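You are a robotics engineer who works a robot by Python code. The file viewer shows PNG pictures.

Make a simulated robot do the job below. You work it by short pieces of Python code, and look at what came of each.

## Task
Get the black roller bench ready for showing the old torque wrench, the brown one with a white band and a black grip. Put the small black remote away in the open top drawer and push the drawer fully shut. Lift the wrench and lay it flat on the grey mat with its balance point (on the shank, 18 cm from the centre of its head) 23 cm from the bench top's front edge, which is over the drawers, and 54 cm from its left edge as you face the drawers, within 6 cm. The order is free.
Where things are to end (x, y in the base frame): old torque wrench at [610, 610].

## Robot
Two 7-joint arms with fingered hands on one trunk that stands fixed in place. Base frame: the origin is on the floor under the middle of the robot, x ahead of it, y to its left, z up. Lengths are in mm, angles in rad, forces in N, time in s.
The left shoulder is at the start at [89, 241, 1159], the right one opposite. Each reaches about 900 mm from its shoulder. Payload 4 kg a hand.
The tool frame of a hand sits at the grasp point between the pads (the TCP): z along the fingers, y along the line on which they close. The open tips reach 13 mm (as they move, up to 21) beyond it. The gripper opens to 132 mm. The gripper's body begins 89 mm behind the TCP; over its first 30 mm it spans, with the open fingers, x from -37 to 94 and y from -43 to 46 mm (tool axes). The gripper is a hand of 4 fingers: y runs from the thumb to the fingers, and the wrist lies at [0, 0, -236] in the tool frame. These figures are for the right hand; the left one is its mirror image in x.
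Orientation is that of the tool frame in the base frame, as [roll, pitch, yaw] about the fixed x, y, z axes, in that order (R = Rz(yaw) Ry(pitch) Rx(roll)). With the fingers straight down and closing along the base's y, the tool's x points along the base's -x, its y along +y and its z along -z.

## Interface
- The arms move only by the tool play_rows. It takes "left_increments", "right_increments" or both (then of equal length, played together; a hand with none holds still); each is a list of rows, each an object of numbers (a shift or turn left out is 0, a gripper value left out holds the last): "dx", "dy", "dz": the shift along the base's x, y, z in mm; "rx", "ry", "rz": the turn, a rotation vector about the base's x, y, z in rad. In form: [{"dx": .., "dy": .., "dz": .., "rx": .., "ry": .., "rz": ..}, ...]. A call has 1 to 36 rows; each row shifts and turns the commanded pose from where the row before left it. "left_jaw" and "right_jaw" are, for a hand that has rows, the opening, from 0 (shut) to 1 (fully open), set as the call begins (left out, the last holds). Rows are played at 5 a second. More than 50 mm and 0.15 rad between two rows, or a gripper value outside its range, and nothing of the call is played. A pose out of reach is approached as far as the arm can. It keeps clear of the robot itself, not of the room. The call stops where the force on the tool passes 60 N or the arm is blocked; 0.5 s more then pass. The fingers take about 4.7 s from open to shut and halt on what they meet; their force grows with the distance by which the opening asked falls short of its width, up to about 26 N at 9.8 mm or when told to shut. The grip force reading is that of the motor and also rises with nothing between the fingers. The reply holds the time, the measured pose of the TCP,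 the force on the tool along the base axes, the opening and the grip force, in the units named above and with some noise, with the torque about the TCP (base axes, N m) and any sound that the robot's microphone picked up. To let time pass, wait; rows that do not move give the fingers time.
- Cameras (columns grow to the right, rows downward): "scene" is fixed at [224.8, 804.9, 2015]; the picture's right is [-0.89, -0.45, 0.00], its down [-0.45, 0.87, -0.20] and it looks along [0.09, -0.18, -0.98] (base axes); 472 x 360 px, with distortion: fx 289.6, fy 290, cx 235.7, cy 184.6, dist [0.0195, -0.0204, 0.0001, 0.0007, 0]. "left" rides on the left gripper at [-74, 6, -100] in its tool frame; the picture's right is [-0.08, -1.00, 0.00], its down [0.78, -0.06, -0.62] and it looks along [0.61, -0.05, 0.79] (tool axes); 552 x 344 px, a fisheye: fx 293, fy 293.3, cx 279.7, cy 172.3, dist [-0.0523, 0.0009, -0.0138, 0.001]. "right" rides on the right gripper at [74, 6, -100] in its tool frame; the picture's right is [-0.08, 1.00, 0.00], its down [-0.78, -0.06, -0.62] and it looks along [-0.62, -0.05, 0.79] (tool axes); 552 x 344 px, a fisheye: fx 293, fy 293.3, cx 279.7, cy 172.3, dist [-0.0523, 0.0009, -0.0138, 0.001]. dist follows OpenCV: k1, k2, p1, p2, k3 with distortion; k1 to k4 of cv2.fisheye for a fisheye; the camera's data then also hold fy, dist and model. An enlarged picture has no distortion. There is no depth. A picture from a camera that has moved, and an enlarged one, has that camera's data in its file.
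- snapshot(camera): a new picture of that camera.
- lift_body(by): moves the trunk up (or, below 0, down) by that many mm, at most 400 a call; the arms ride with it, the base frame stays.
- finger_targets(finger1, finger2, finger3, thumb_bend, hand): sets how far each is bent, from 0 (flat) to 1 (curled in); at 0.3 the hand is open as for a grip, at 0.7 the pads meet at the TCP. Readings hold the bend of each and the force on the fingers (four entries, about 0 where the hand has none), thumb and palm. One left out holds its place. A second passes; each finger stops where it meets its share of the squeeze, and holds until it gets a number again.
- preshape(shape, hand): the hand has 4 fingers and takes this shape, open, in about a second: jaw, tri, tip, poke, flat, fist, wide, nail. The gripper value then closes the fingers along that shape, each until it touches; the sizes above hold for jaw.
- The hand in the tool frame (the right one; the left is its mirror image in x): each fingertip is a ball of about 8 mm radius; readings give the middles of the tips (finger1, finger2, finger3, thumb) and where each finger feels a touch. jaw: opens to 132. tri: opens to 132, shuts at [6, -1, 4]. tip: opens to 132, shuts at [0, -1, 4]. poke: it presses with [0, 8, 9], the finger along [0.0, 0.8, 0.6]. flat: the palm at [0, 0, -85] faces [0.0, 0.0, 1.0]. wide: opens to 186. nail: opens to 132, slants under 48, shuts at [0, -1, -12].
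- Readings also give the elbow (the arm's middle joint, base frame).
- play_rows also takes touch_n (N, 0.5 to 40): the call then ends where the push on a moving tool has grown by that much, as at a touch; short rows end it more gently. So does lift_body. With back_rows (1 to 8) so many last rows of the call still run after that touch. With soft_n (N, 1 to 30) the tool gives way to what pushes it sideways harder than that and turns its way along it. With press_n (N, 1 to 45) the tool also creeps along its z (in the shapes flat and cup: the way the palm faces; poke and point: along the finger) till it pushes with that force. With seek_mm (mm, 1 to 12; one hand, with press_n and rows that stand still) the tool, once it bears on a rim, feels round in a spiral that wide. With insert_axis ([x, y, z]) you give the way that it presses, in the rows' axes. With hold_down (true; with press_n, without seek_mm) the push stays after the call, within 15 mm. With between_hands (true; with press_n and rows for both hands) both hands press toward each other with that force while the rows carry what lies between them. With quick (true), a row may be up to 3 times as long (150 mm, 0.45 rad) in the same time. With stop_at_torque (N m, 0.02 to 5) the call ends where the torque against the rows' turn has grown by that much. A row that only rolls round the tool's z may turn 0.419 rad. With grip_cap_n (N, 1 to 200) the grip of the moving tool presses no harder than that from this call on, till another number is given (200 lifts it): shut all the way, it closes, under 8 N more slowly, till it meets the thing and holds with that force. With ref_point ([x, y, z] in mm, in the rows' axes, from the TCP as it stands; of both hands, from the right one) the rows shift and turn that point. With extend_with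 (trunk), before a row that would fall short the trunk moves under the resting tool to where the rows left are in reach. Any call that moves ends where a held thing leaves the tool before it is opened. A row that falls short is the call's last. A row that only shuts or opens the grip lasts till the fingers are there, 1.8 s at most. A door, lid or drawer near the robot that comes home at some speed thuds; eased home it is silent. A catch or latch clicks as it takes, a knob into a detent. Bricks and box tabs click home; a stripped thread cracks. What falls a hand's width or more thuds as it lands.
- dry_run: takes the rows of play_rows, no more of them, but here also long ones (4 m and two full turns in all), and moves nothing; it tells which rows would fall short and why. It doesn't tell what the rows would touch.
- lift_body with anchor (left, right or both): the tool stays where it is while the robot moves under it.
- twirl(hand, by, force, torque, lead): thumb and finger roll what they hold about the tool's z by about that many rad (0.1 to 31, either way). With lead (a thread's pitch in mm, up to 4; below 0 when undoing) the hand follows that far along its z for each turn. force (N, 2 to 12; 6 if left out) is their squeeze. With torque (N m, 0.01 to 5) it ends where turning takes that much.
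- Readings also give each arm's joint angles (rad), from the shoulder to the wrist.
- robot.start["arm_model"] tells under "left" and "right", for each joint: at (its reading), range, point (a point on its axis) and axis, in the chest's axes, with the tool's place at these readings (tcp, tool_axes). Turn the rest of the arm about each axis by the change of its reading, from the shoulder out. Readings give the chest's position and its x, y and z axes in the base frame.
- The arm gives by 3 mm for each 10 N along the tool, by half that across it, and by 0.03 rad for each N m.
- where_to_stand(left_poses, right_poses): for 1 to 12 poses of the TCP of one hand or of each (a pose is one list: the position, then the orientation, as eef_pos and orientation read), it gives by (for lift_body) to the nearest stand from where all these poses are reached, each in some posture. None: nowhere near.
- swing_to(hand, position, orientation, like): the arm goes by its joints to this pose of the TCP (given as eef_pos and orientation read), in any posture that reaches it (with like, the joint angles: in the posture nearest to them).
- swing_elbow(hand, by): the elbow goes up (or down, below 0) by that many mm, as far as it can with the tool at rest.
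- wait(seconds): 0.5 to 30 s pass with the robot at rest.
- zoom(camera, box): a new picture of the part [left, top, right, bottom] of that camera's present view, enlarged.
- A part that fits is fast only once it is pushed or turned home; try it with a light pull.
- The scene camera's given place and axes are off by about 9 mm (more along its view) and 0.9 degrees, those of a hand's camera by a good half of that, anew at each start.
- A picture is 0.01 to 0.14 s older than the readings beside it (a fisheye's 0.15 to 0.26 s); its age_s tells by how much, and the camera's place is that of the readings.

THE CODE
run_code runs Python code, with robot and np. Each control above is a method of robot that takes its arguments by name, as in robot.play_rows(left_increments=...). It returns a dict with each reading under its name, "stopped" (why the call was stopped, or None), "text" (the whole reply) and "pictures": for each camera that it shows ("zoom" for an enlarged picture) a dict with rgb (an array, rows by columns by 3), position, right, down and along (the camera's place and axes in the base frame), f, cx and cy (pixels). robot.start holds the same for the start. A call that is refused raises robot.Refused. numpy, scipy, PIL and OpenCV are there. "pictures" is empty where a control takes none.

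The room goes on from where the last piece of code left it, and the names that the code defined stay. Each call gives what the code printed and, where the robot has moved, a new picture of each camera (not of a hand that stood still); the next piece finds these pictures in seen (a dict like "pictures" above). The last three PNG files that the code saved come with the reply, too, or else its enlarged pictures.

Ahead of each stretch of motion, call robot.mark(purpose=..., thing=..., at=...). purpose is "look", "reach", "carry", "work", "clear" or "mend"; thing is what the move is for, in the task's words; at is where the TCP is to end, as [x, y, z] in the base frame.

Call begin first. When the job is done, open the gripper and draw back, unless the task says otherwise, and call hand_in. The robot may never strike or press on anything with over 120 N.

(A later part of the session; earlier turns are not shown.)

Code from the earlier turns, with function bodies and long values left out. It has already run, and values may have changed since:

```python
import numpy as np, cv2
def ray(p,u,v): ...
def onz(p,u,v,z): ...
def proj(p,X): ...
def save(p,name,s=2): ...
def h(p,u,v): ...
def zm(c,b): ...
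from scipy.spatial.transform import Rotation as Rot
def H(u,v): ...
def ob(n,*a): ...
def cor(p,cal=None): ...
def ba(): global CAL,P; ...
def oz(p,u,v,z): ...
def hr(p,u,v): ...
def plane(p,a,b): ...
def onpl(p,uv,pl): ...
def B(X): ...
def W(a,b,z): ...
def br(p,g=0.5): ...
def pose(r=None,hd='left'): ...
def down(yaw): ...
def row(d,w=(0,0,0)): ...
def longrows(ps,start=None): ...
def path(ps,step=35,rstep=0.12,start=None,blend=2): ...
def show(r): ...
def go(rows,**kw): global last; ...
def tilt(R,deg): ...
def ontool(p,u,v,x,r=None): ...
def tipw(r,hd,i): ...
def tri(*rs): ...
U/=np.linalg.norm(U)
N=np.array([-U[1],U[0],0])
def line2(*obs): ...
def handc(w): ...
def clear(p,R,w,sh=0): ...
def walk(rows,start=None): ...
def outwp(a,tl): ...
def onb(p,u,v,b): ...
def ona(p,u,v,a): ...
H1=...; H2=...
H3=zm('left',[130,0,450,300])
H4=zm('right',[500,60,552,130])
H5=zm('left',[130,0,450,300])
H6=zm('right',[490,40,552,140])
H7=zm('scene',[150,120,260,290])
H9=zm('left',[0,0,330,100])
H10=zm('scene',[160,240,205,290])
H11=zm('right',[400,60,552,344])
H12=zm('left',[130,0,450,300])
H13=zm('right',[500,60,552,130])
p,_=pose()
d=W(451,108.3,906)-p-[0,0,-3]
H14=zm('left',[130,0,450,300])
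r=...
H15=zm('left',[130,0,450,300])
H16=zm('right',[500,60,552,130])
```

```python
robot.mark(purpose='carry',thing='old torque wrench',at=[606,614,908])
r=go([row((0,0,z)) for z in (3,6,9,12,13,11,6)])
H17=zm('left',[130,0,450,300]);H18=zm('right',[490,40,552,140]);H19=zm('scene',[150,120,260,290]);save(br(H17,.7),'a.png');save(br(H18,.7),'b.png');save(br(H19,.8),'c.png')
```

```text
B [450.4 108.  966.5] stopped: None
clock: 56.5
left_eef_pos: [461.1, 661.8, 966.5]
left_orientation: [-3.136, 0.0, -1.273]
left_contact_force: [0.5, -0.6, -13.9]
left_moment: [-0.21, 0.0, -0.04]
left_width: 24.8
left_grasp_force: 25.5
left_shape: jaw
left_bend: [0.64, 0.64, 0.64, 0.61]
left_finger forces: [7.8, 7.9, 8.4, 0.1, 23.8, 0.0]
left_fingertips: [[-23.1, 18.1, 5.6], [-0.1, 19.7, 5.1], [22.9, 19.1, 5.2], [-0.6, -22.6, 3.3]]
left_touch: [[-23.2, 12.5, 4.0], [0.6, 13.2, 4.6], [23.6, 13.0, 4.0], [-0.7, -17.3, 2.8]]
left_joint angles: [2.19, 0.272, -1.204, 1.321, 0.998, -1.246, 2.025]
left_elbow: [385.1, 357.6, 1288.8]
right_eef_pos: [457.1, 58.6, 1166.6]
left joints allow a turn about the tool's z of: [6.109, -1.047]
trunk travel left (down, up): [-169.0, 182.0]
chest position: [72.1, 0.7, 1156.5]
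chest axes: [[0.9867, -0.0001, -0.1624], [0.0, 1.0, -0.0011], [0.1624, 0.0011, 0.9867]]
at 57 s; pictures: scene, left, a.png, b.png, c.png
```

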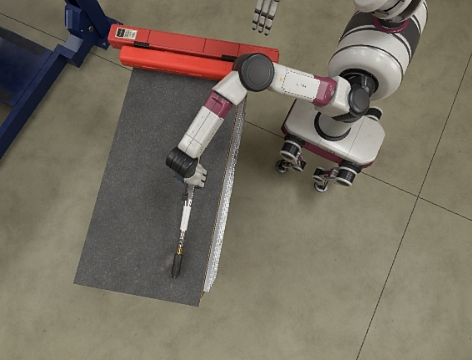

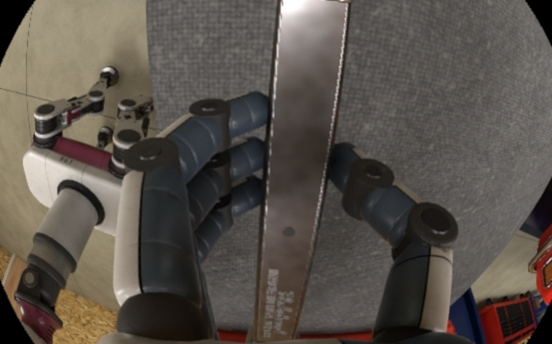

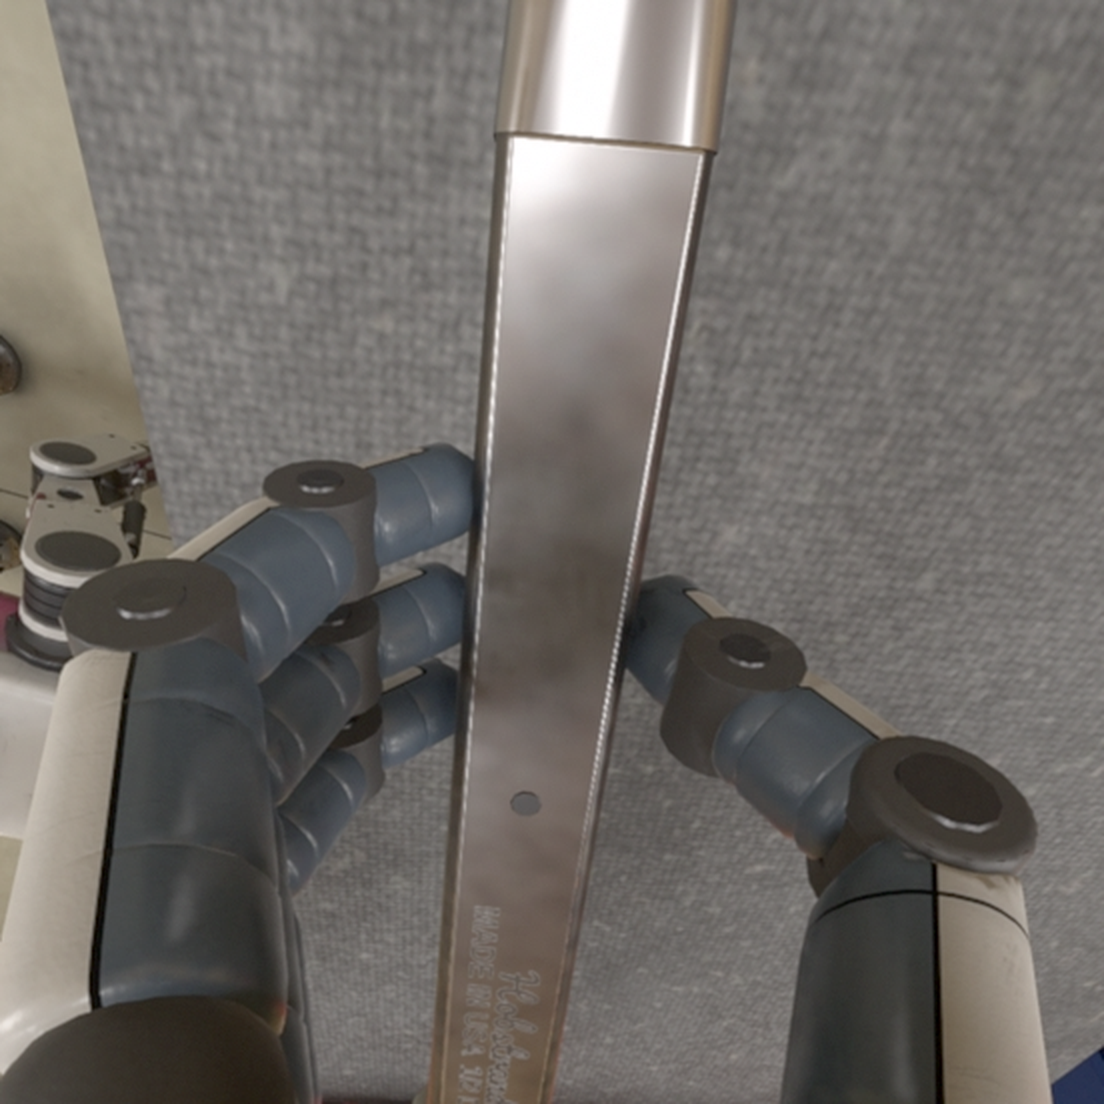

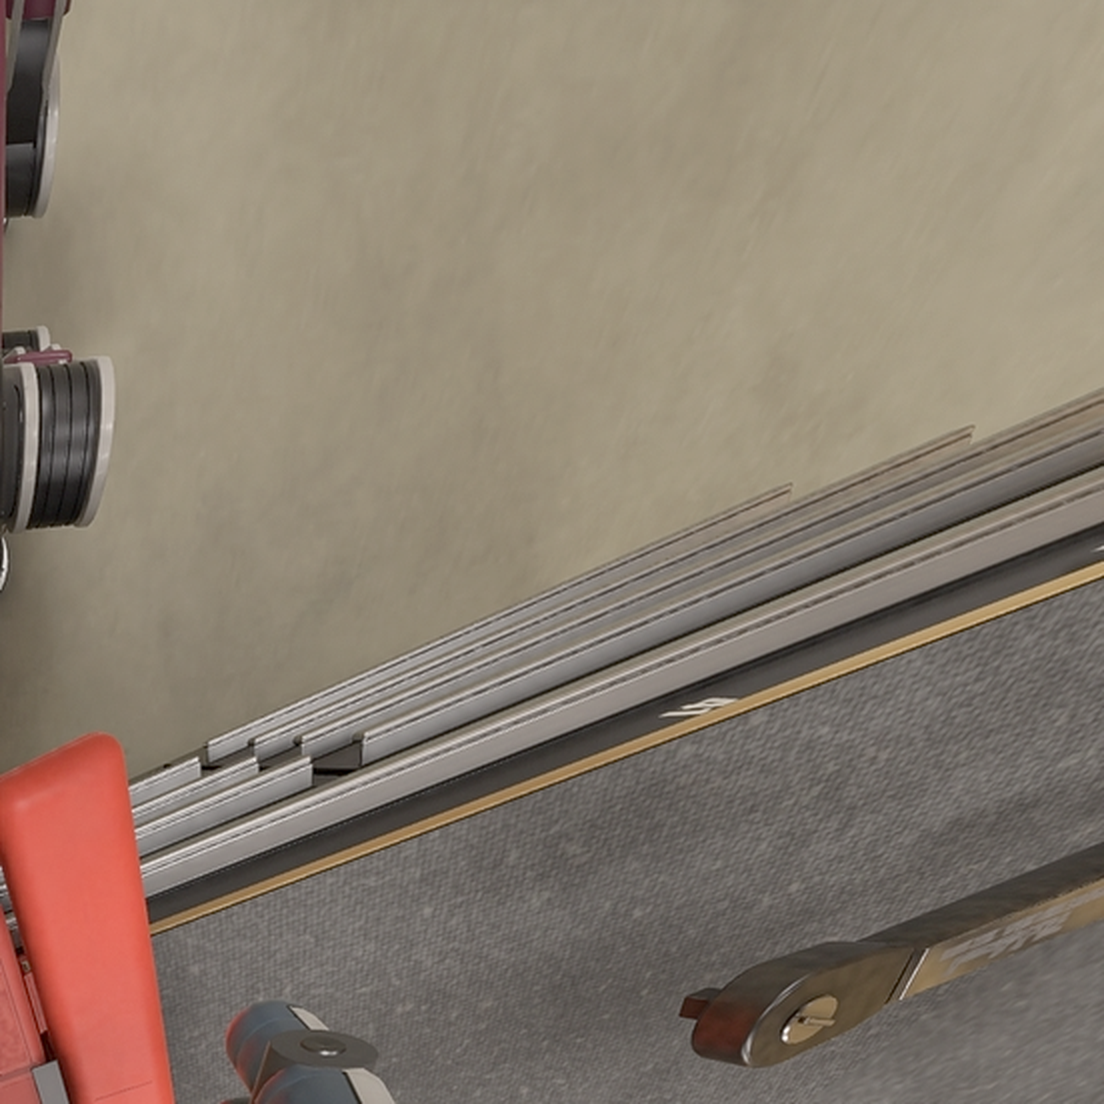

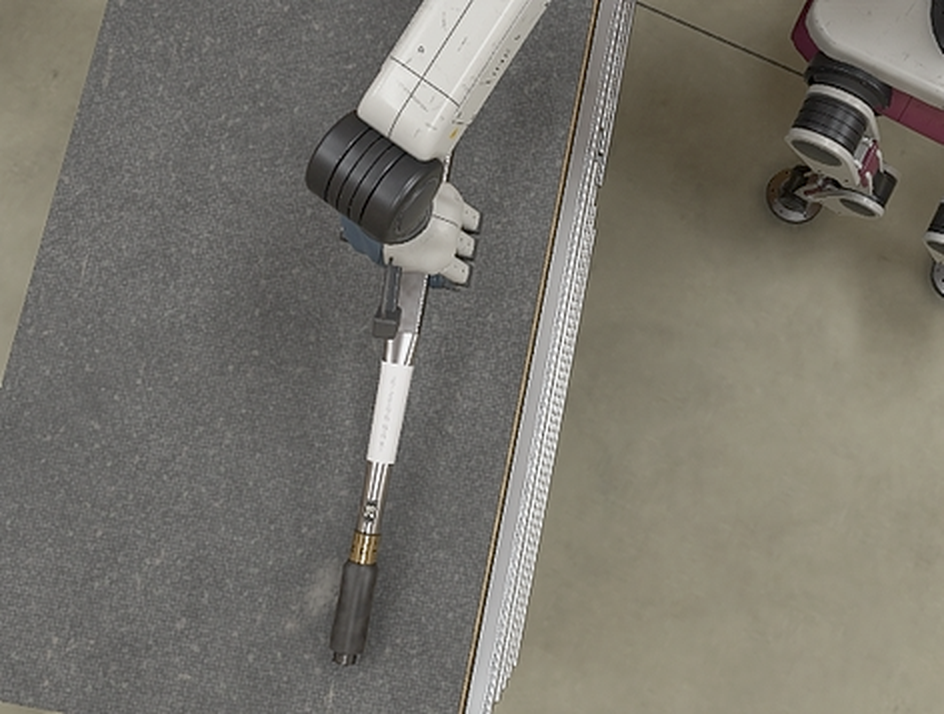

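```python
w=robot.wait(seconds=1.5);last=w
print({k:w[k] for k in w if k.startswith('left_') and ('force' in k or 'moment' in k or 'pos' in k)})
print('head',onb(H18,811,1020,109.5),'before',onb(H16,327,680,111.5))
print('shank end',ona(H17,606,141,382),'before',ona(H15,620,159,382),'dot',ona(H17,525,803,482),'before',ona(H15,530,803,484.6))
print('head scene/hand', B(oz(H19,344,664,895)),B(oz(H7,349,664,895)),B(oz(H2,347,670,895)))
H20=zm('scene',[160,240,205,290]);H21=zm('right',[490,40,552,140]);save(br(H20,.7),'a.png');save(br(H21,.7),'b.png')
s=robot.snapshot(camera='left');print([k for k in s])
```

```text
{'left_eef_pos': [460.7, 661.8, 966.1], 'left_contact_force': [-0.3, -0.4, -15.0], 'left_mean force': [0.09, 0.08, -15.69], 'left_moment': [-0.16, 0.0, -0.03], 'left_grasp_force': 26.3, 'left_finger forces': [7.6, 7.7, 7.8, 0.0, 22.6, 0.0]}
head [ 636.5  109.5 1008.7] before [648.1 111.5 922. ]
shank end [382.  113.1 915.1] before [382.  110.1 908.9] dot [482.  107.2 982.3] before [484.6 110.  920.4]
head scene/hand [ 89.2 106.6 895. ] [ 89.9 102.3 895. ] [ 84.7 102.9 895. ]
['stopped', 'text', 'taken', 'pictures']
at 58 s; pictures: scene, a.png, b.png
```

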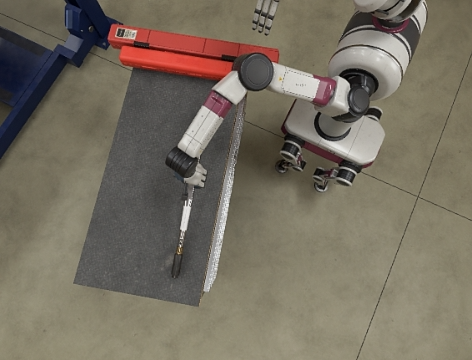

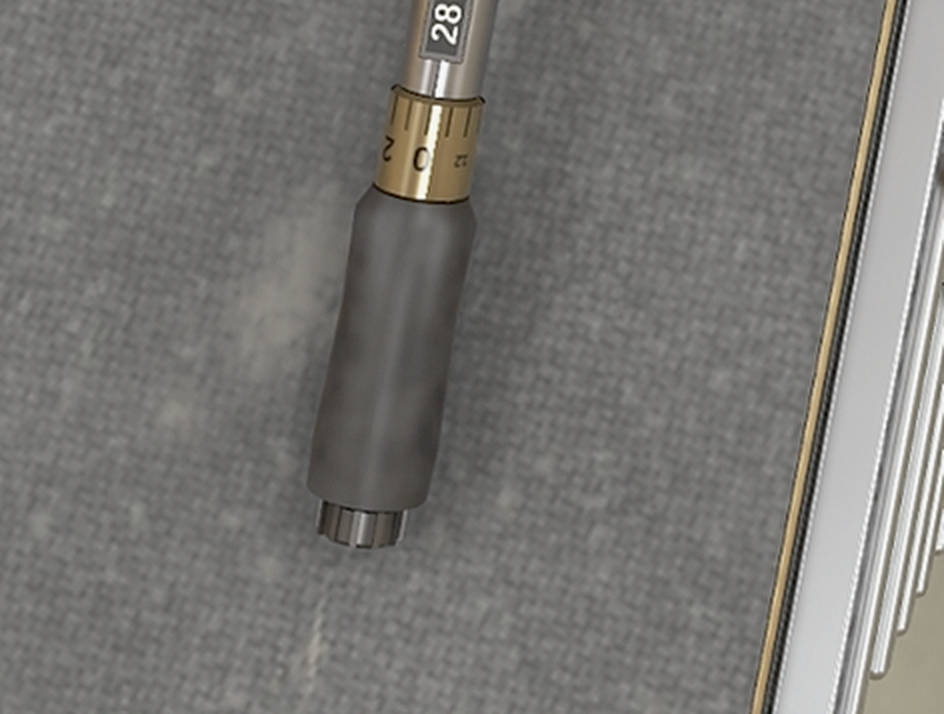

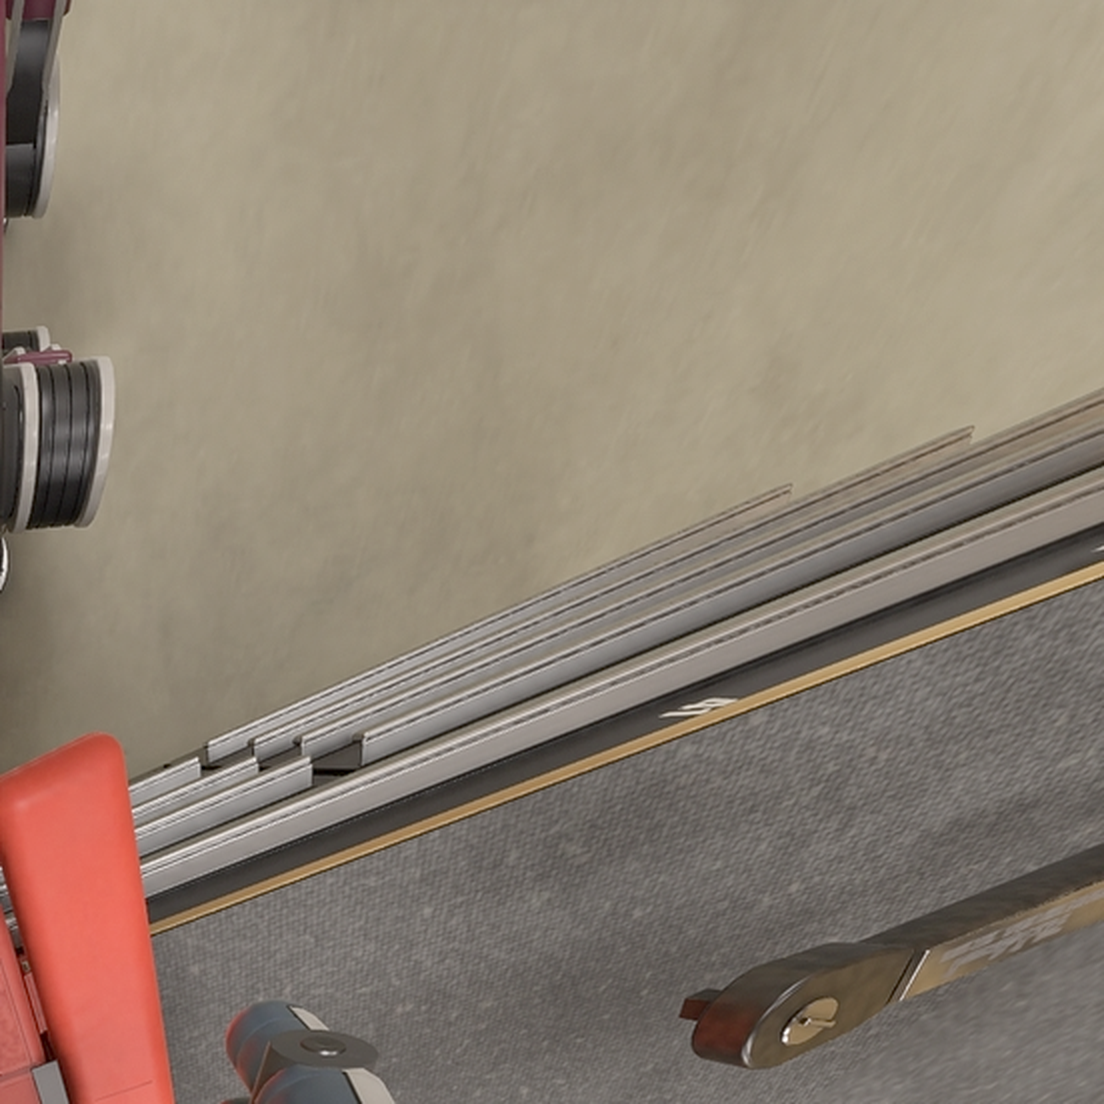

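```python
H22=zm('left',[130,0,450,300])
def bywidth(p,l,r_,wd):
    o,d1=hr(p,*l);_,d2=hr(p,*r_)
    d1=d1/-d1[2];d2=d2/-d2[2];s=wd/np.linalg.norm(d1-d2);return B(o+s*(d1+d2)/2)
for nm,p,l,r_ in [('H1',H1,(518,15),(677,30)),('H5',H5,(503,0),(712,8)),('H14',H14,(520,151),(738,168)),('H15',H15,(513,154),(730,172)),('H17',H17,(511,137),(705,152))]:
    print(nm,bywidth(p,l,r_,23.0))
def ridge(p,ys,xs):
    g=p['rgb'].astype(float).mean(2);pts=[]
    for y,x in zip(ys,xs):
        y=int(y/2);x=int(x/2);s=g[y-2:y+3,x-4:x+5].mean(0);k=int(np.argmax(s))
        if 0<k<8: pts.append((x-4+k+0.5*(s[k-1]-s[k+1])/(s[k-1]-2*s[k]+s[k+1]),y))
    pts=np.array(pts);c=np.polyfit(pts[:,1],pts[:,0],1)
    for _ in range(3):
        e=abs(np.polyval(c,pts[:,1])-pts[:,0]);m=e<max(0.4,np.percentile(e,70));c=np.polyfit(pts[m,1],pts[m,0],1)
    return c
def vp(p,L,R_):
    ns=[]
    for (x0,y0),(x1,y1) in (L,R_):
        c=ridge(p,np.linspace(y0,y1,120),np.linspace(x0,x1,120));q=cor(p)
        ns.append(np.cross(ray(q,np.polyval(c,0),0)[1],ray(q,np.polyval(c,500),500)[1]))
    d=np.cross(*ns);d/=d@U;return round(float(d@N),3),round(float(d[2]),3)
print('rest1',vp(H3,((510,20),(467,750)),((742,20),(596,750))))
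print('lift1',vp(H5,((495,200),(467,750)),((708,30),(598,750))))
print('rest2',vp(H15,((512,180),(474,750)),((727,190),(607,750))))
print('lift2',vp(H17,((506,220),(468,750)),((701,180),(596,750))),vp(H22,((506,220),(468,750)),((701,180),(596,750))))
save(br(H22,.7),'a.png')
```

```text
H1 [382.  108.1 919.7]
H5 [382.5 105.4 967.6]
H14 [381.  108.9 921.1]
H15 [381.6 108.9 920.3]
H17 [379.7 107.  968.9]
rest1 (0.015, 0.011)
lift1 (0.016, 0.169)
rest2 (0.014, 0.018)
lift2 (0.004, 0.163) (0.006, 0.175)
at 58 s; pictures: a.png
```

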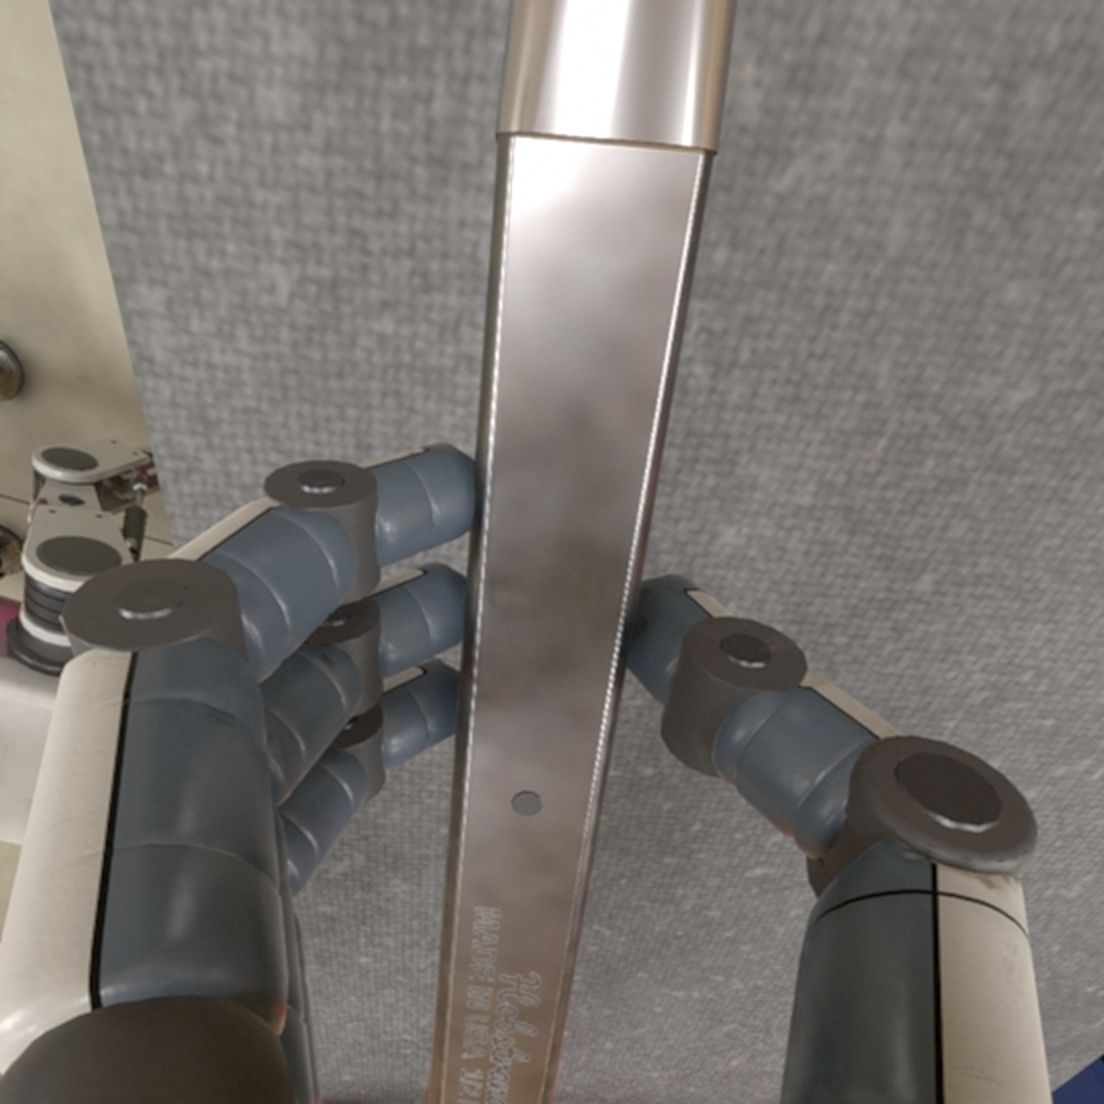

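```python
robot.mark(purpose='mend',thing='old torque wrench',at=[round(float(v)) for v in W(432,109,906)])
r=go([row((0,0,-5))]*10+[row((0,0,-2.5))]*5,touch_n=10)
p,_=pose()
if p[2]<914:
    d=W(432,109,905.5)-p-[0,0,-3]
    r=go([row((0,0,-2)),row((0,0,-1)),row(d*0.2),row(d*0.5),row(d*0.3)],left_jaw=44/132)
    J1=zm('left',[130,0,450,300]);save(br(J1,.7),'a.png')
    if r['stopped'] is None and max(r['left_finger forces'])<1:
        r=go([row((0,0,0))]*4,left_jaw=0.0)
J2=zm('left',[130,0,450,300]);J3=zm('right',[500,60,552,130]);save(br(J2,.7),'b.png');save(br(J3,.7),'c.png')
```

```text
B [452.1 109.  908.3] stopped: stopped in row 15 (left hand): the force on the tool changed by as much as was asked; the commanded pose now lies on the row's line, as far along as the tool got
clock: 61.8
left_eef_pos: [462.5, 660.4, 908.3]
left_orientation: [-3.142, 0.003, -1.271]
left_contact_force: [1.1, -0.3, -11.0]
left_moment: [0.19, 0.03, 0.04]
left_width: 24.3
left_grasp_force: 26.4
left_shape: jaw
left_bend: [0.65, 0.64, 0.64, 0.61]
left_finger forces: [9.5, 7.4, 7.4, 0.0, 24.4, 0.0]
left_fingertips: [[-22.9, 16.8, 4.7], [0.4, 18.5, 5.4], [23.4, 17.5, 5.1], [0.0, -23.7, 4.2]]
left_touch: [[-23.4, 12.3, 3.9], [-0.1, 12.4, 5.2], [22.9, 13.3, 4.4], [0.1, -18.4, 3.8]]
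left_joint angles: [2.11, 0.3, -1.122, 1.33, 1.044, -1.152, 2.009]
left_elbow: [393.0, 369.2, 1258.7]
right_eef_pos: [457.0, 58.3, 1166.4]
left joints allow a turn about the tool's z of: [6.109, -1.047]
trunk travel left (down, up): [-169.0, 183.0]
chest position: [72.1, 0.5, 1156.3]
chest axes: [[0.9867, -0.0001, -0.1628], [0.0, 1.0, -0.0009], [0.1628, 0.0009, 0.9867]]
stopped in row 15 (left hand): the force on the tool changed by as much as was asked; the commanded pose now lies on the row's line, as far along as the tool got
B [430.9 107.8 904.3] stopped: None
clock: 63.8
left_eef_pos: [455.3, 680.4, 904.3]
left_orientation: [-3.139, -0.002, -1.272]
left_contact_force: [0.3, 0.7, -0.2]
left_moment: [0.02, 0.0, -0.02]
left_width: 44.0
left_grasp_force: 0.2
left_shape: jaw
left_bend: [0.57, 0.57, 0.57, 0.57]
left_finger forces: [0.1, 0.0, 0.0, 0.0, 0.0, 0.1]
left_fingertips: [[-22.6, 29.9, 5.2], [-0.2, 29.8, 5.3], [22.4, 30.0, 5.4], [0.3, -31.9, 4.3]]
left_joint angles: [2.093, 0.367, -1.119, 1.253, 1.03, -1.168, 2.012]
left_elbow: [387.8, 392.6, 1251.4]
right_eef_pos: [456.9, 57.3, 1165.6]
left joints allow a turn about the tool's z of: [6.109, -1.047]
trunk travel left (down, up): [-169.0, 183.0]
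chest position: [72.2, -0.4, 1157.3]
chest axes: [[0.9868, 0.0, -0.162], [0.0, 1.0, 0.0], [0.162, 0.0, 0.9868]]
B [430.8 107.4 903.9] stopped: None
clock: 66.0
left_eef_pos: [454.9, 680.4, 903.9]
left_orientation: [-3.141, -0.002, -1.272]
left_contact_force: [-1.7, -1.2, -0.2]
left_mean force: [-0.83, -0.2, -0.16]
left_moment: [-0.04, 0.11, -0.03]
left_width: 24.5
left_grasp_force: 26.1
left_shape: jaw
left_bend: [0.66, 0.66, 0.66, 0.59]
left_finger forces: [8.0, 8.2, 8.9, 0.0, 23.2, 0.0]
left_fingertips: [[-23.1, 15.4, 5.4], [-0.5, 14.9, 5.3], [23.1, 15.1, 4.9], [-0.4, -25.9, 3.0]]
left_touch: [[-23.3, 8.5, 5.1], [-0.6, 9.6, 4.9], [23.2, 9.4, 5.4], [-0.1, -19.4, 3.0]]
left_joint angles: [2.091, 0.368, -1.119, 1.253, 1.03, -1.168, 2.012]
left_elbow: [387.8, 392.6, 1251.4]
right_eef_pos: [456.7, 57.4, 1165.9]
left joints allow a turn about the tool's z of: [6.109, -1.047]
trunk travel left (down, up): [-169.0, 183.0]
chest position: [72.2, -0.3, 1157.3]
chest axes: [[0.9868, 0.0, -0.162], [0.0, 1.0, -0.0001], [0.162, 0.0001, 0.9868]]
at 66 s; pictures: scene, left, a.png, b.png, c.png
```

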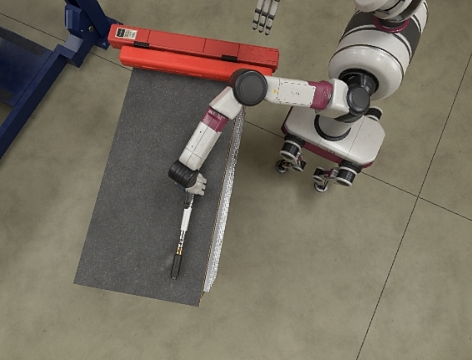

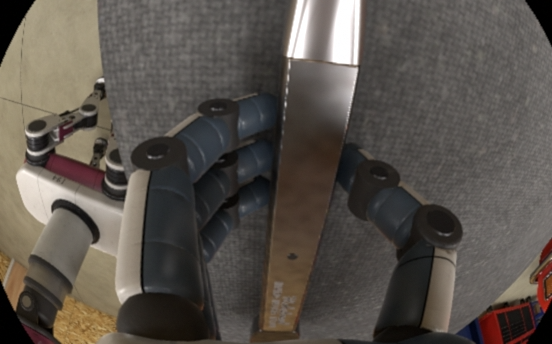

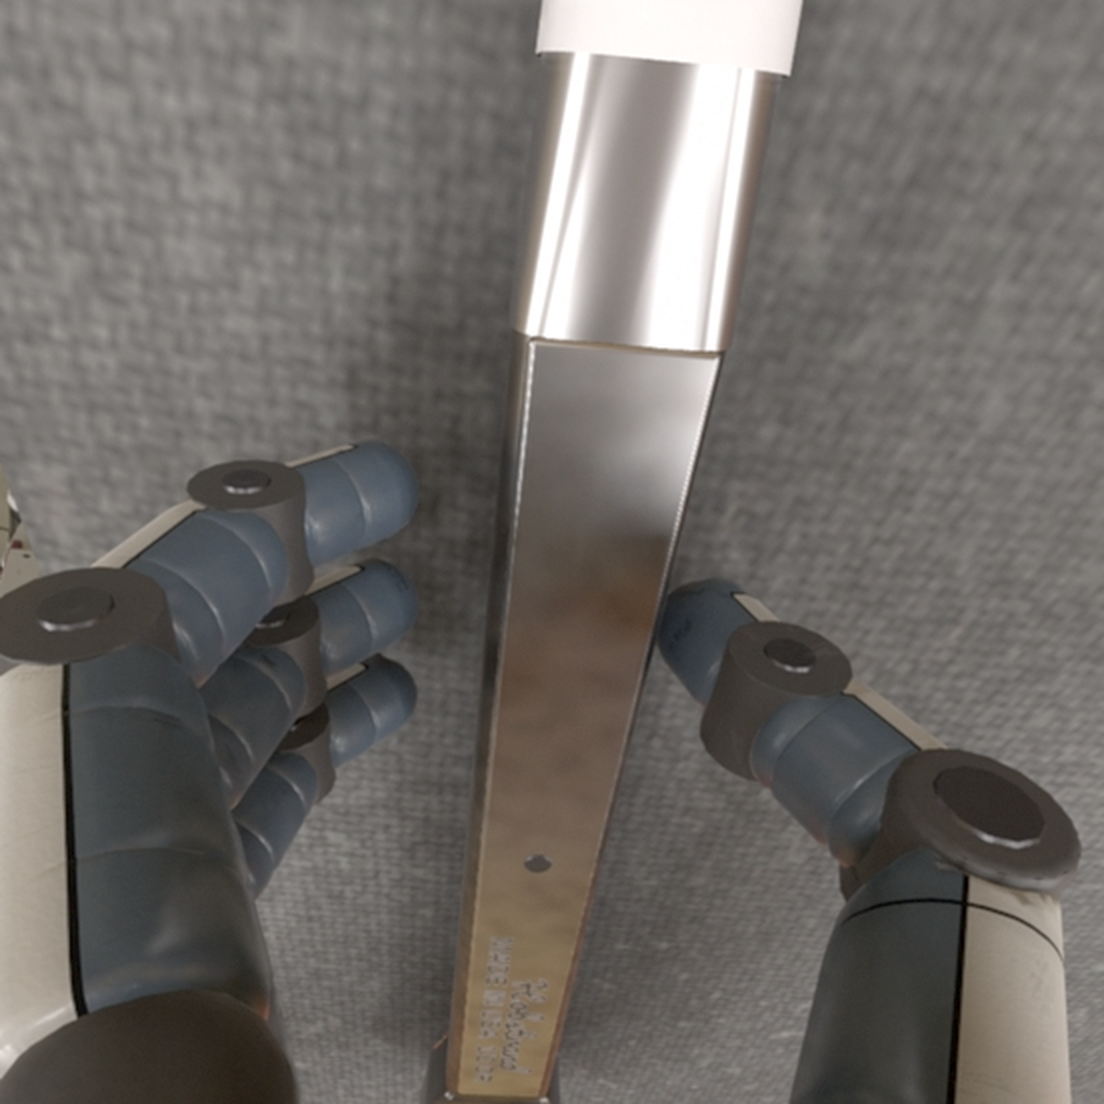

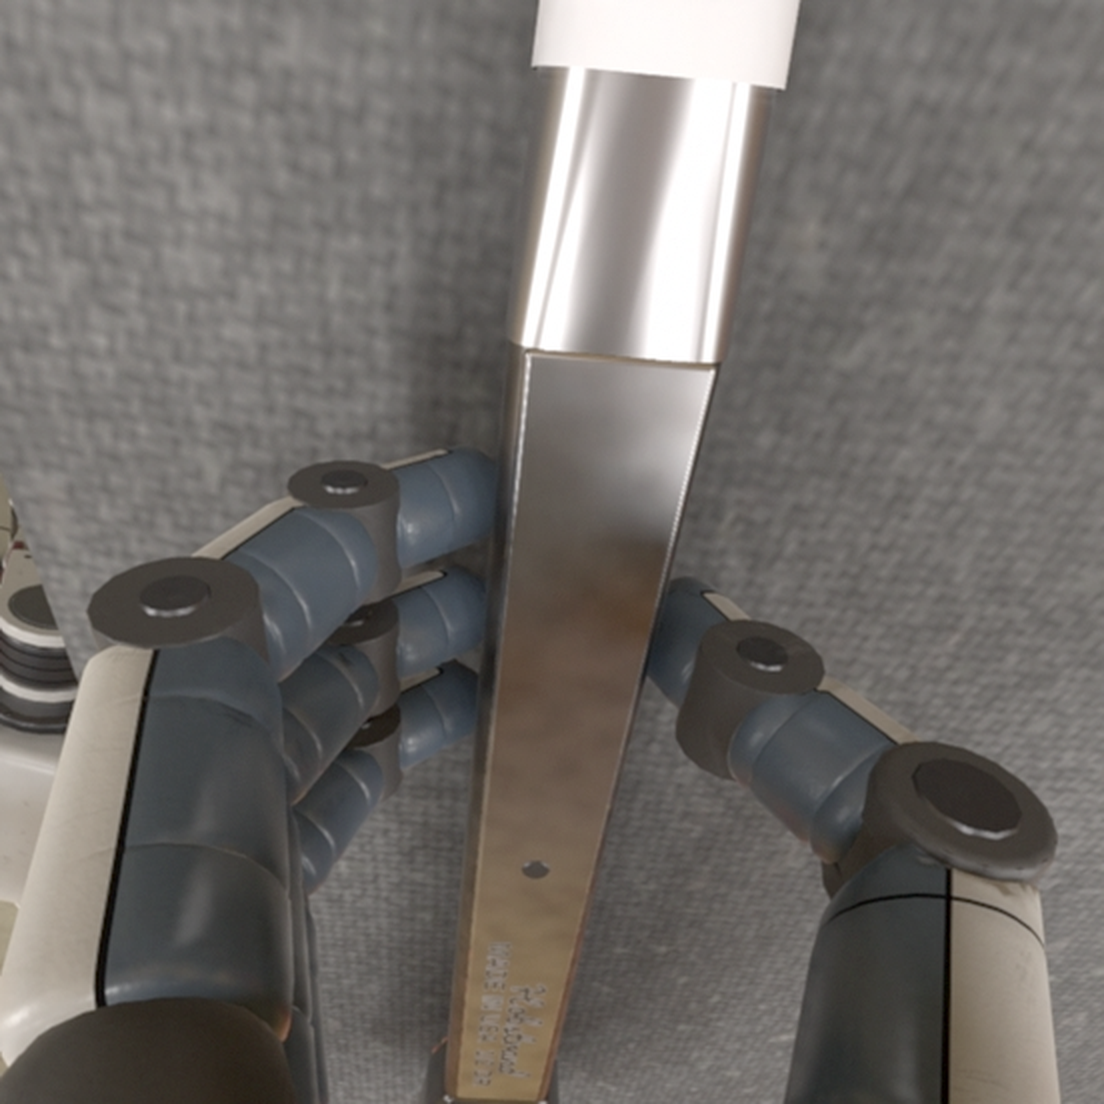

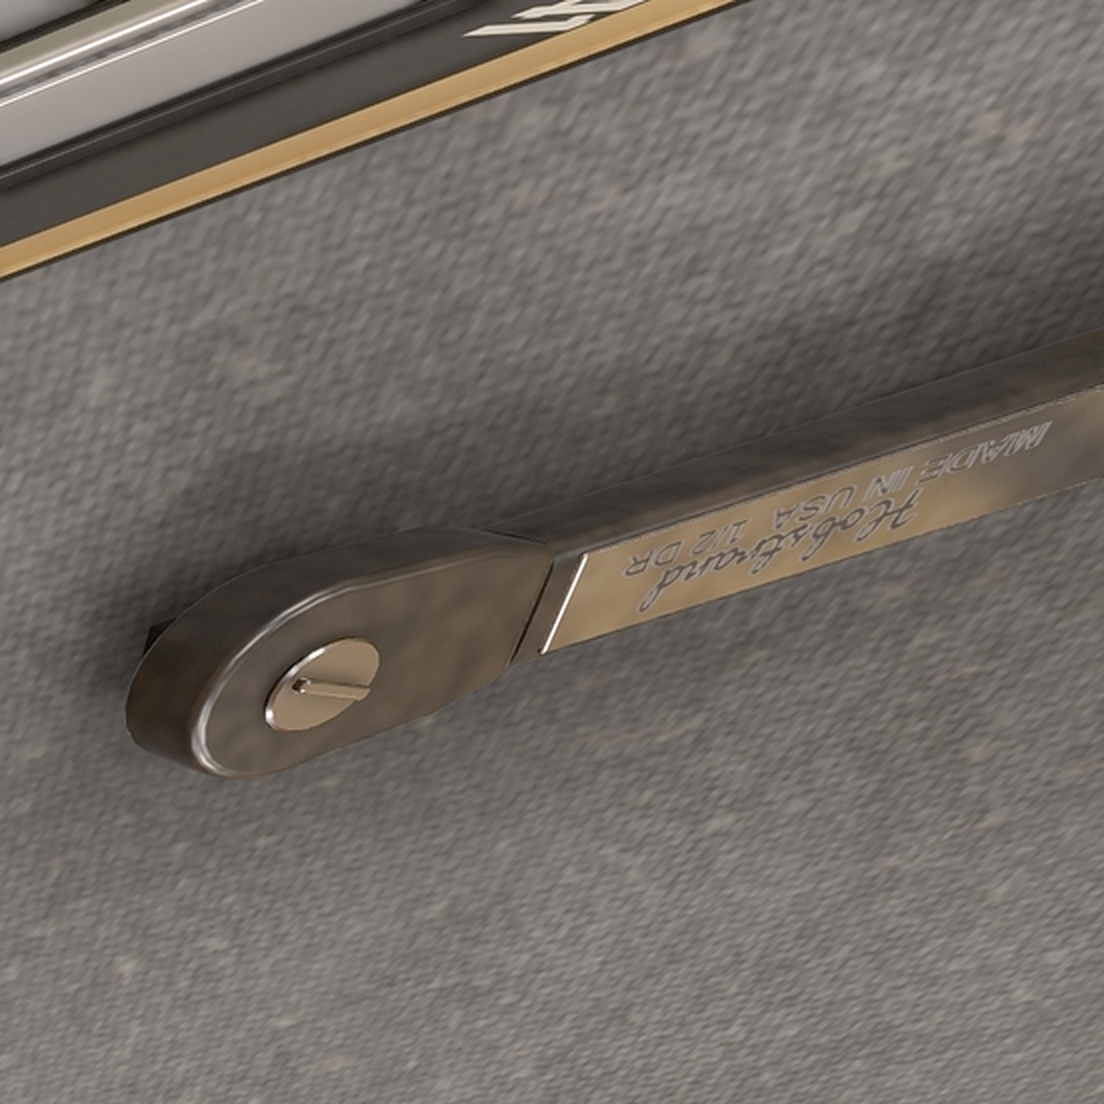

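```python
robot.mark(purpose='carry',thing='old torque wrench',at=[600,634,906])
r=go([row((0,0,z)) for z in (2,4,6,7,7,4,0,0,0)])
J4=zm('left',[130,0,450,300]);J5=zm('right',[490,40,552,140]);J6=zm('scene',[150,120,260,290]);save(br(J4,.7),'a.png');save(br(J5,.7),'b.png');save(br(J6,.8),'c.png')
```

```text
B [430.9 107.3 935.6] stopped: None
clock: 68.7
left_eef_pos: [454.8, 680.3, 935.6]
left_orientation: [3.141, 0.002, -1.271]
left_contact_force: [-0.7, -0.3, -15.4]
left_mean force: [0.0, -0.14, -15.68]
left_moment: [0.11, 0.13, 0.03]
left_width: 24.6
left_grasp_force: 26.4
left_shape: jaw
left_bend: [0.66, 0.66, 0.65, 0.59]
left_finger forces: [7.9, 7.6, 7.9, 0.0, 22.9, 0.0]
left_fingertips: [[-23.1, 15.4, 5.4], [-0.5, 14.9, 5.3], [23.6, 15.6, 6.7], [-0.4, -25.9, 3.0]]
left_touch: [[-23.3, 9.5, 5.2], [-0.3, 9.5, 4.5], [22.2, 10.4, 5.4], [-0.2, -20.0, 3.6]]
left_joint angles: [2.147, 0.347, -1.159, 1.264, 0.993, -1.206, 2.025]
left_elbow: [383.8, 381.8, 1269.6]
right_eef_pos: [458.9, 58.3, 1167.0]
left joints allow a turn about the tool's z of: [6.109, -1.047]
trunk travel left (down, up): [-169.0, 183.0]
chest position: [72.9, 1.2, 1158.4]
chest axes: [[0.9866, -0.0002, -0.1629], [0.0, 1.0, -0.0012], [0.1629, 0.0011, 0.9866]]
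at 69 s; pictures: scene, left, a.png, b.png, c.png
```

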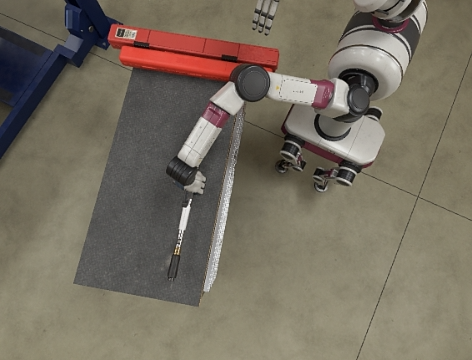

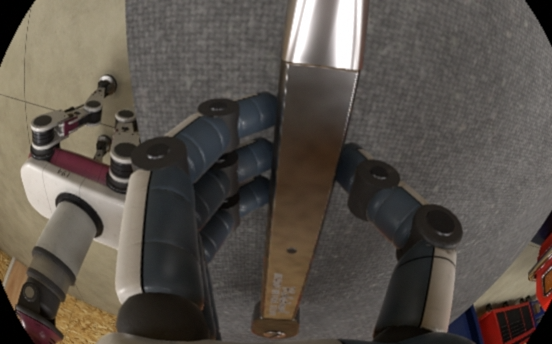

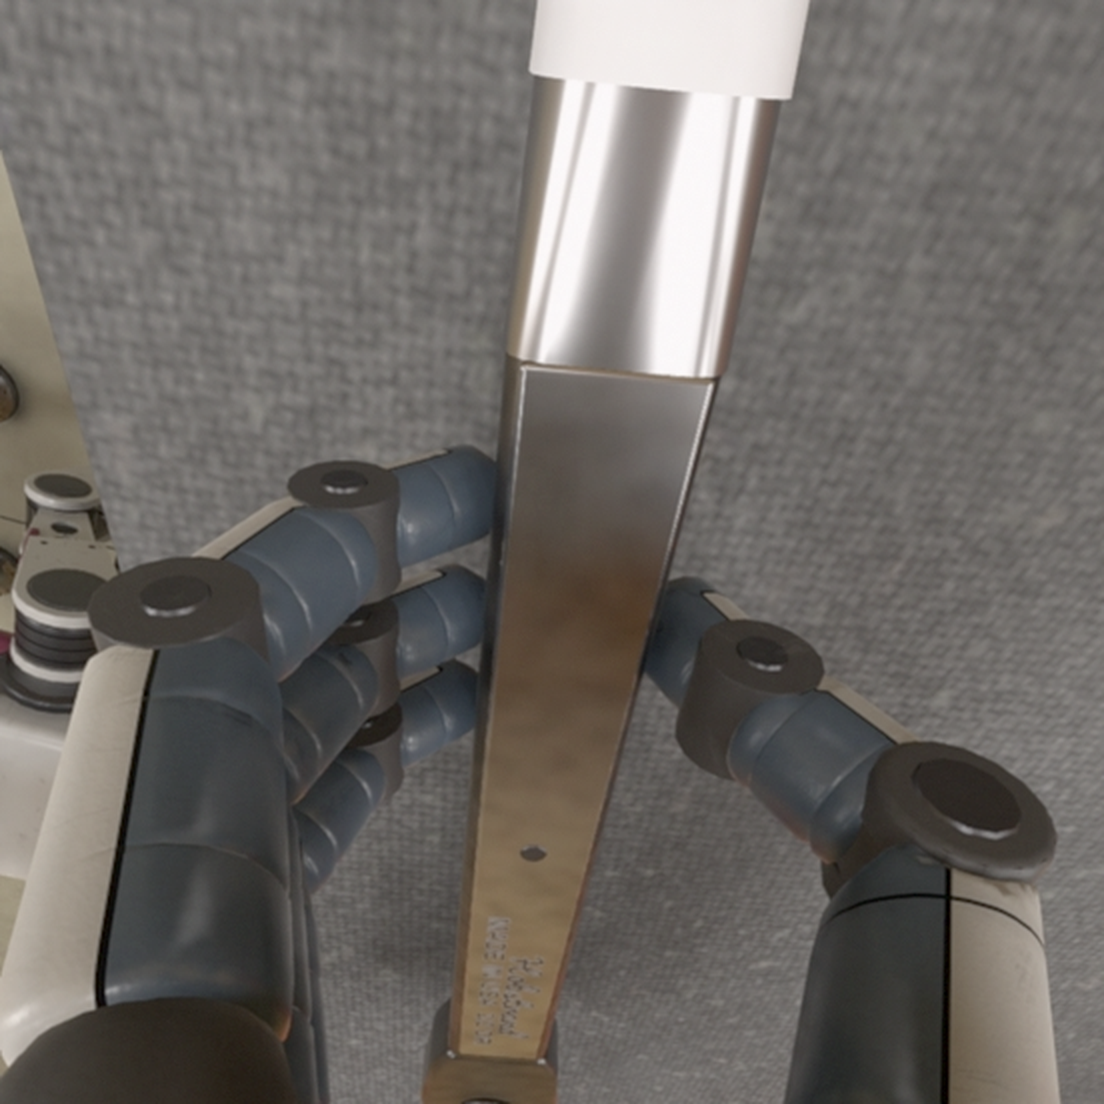

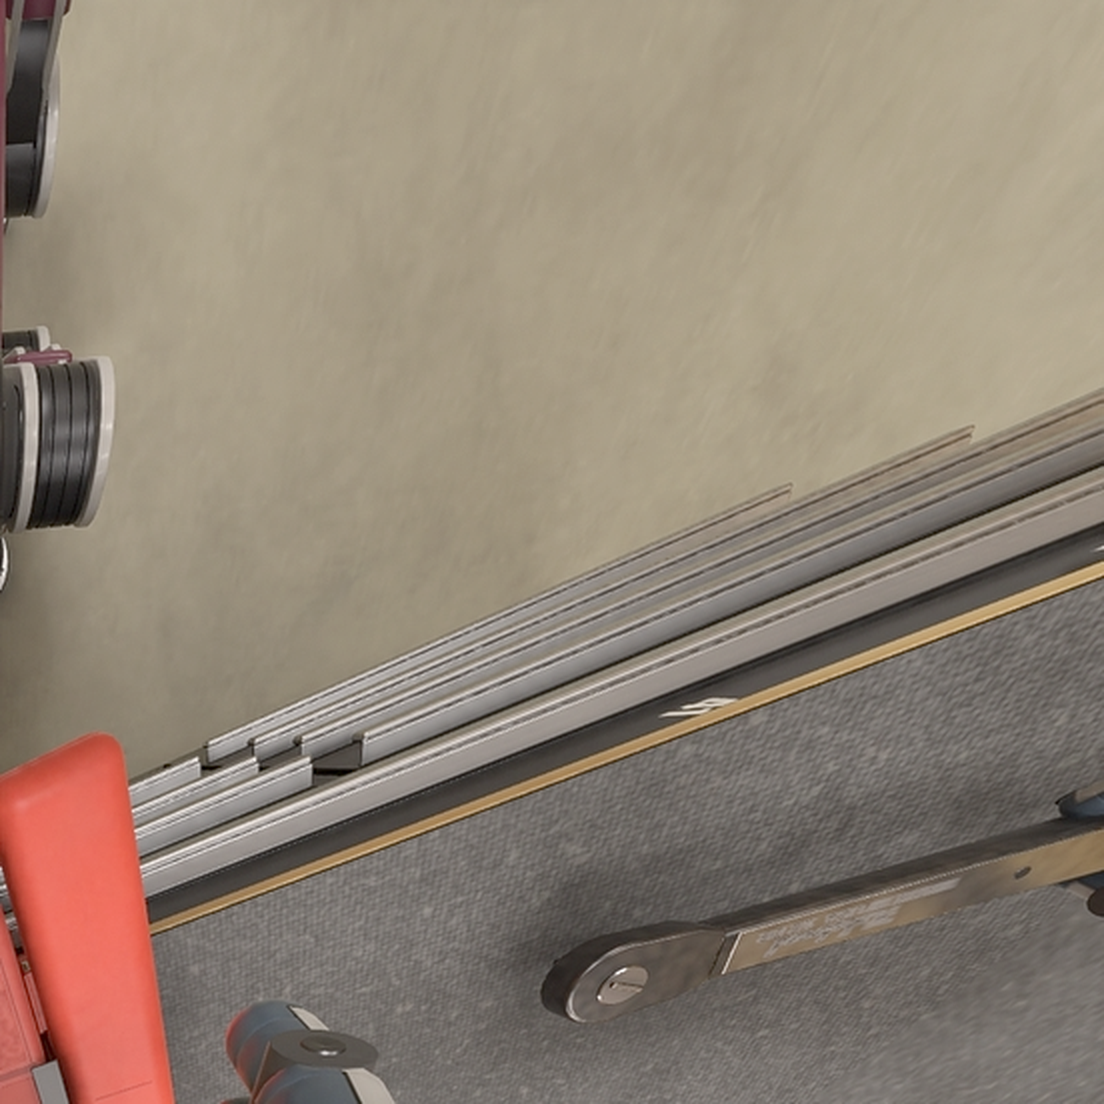

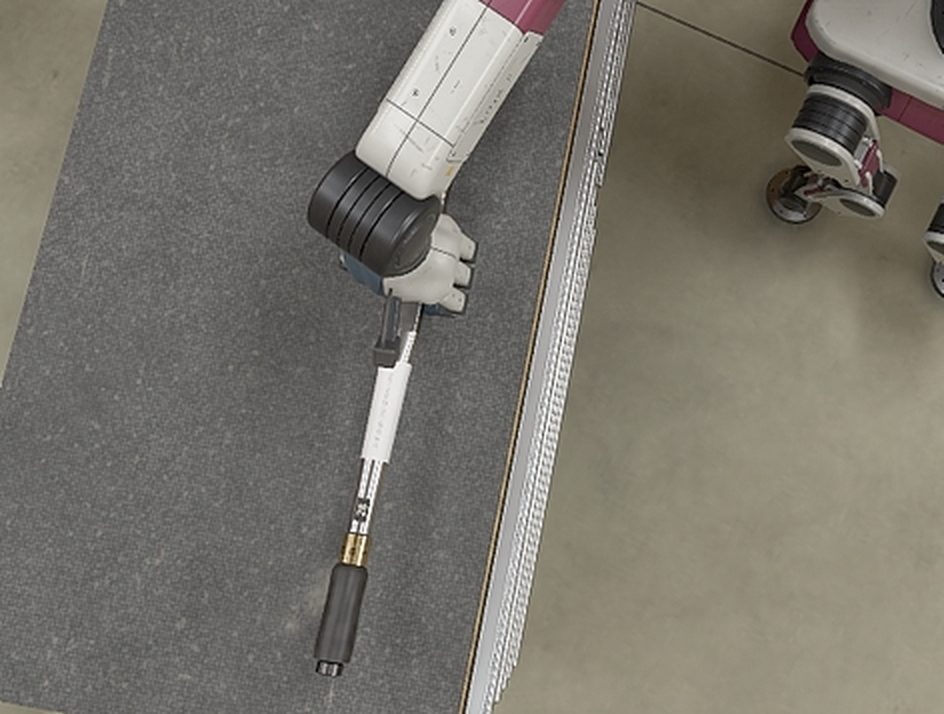

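```python
s0=vp(J2,((527,380),(487,800)),((709,395),(607,800)));s1=vp(J4,((521,390),(484,800)),((706,405),(604,800)))
print(s0,s1,'head',onb(J5,623,985,112))
p,R=pose()
RL=Rot.from_rotvec(-N*0.07)*Rot.from_euler('z',0.005)*R
wp=[(W(433,110,968),Rot.from_rotvec(-N*0.05)*R),(W(455,142,982),RL),(W(500,208,978),RL),(W(514,228,955),RL)]
rows=path(wp,step=12,rstep=0.02,blend=3)
d=robot.dry_run(left_increments=rows+[row((0,0,-50))])['text'];print(len(rows),d)
if 'every row is in reach' in d:
    robot.mark(purpose='carry',thing='old torque wrench',at=[round(float(v)) for v in W(514,228,906)])
    r=go(rows)
    J7=zm('left',[130,0,450,300]);J8=zm('right',[440,60,552,220]);J9=zm('scene',[110,100,260,290]);save(br(J7,.7),'a.png');save(br(J8,.7),'b.png');save(br(J9,.8),'c.png')
```

```text
(0.003, 0.046) (0.006, -0.042) head [650.2 112.  935.4]
19 every row is in reach
left fingertips at the last pose, as now bent (base frame): [[574.0, 652.0, 897.0], [581.0, 630.0, 899.0], [588.0, 608.0, 899.0], [620.0, 642.0, 901.0]]
B [515.3 228.4 952.3] stopped: None
clock: 72.9
left_eef_pos: [595.0, 633.9, 952.3]
left_orientation: [-3.137, -0.073, -1.271]
left_contact_force: [-0.5, 0.3, -16.8]
left_moment: [0.16, 0.08, 0.04]
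left_width: 24.5
left_grasp_force: 25.9
left_shape: jaw
left_bend: [0.66, 0.66, 0.65, 0.59]
left_finger forces: [8.0, 7.2, 8.4, 0.1, 22.9, 0.1]
left_fingertips: [[-23.1, 15.4, 5.4], [-0.5, 14.9, 5.3], [23.6, 15.6, 6.7], [-0.4, -25.9, 3.0]]
left_touch: [[-23.1, 8.9, 5.0], [-0.4, 9.7, 4.1], [23.1, 9.8, 6.0], [0.1, -19.7, 3.1]]
left_joint angles: [1.977, 0.405, -1.127, 0.661, 1.061, -1.478, 2.459]
left_elbow: [391.0, 401.4, 1214.3]
right_eef_pos: [459.0, 58.3, 1166.8]
left joints allow a turn about the tool's z of: [5.76, -0.524]
trunk travel left (down, up): [-169.0, 183.0]
chest position: [72.9, 1.2, 1158.5]
chest axes: [[0.9867, -0.0002, -0.1627], [0.0, 1.0, -0.0011], [0.1627, 0.0011, 0.9867]]
at 73 s; pictures: scene, left, a.png, b.png, c.png
```

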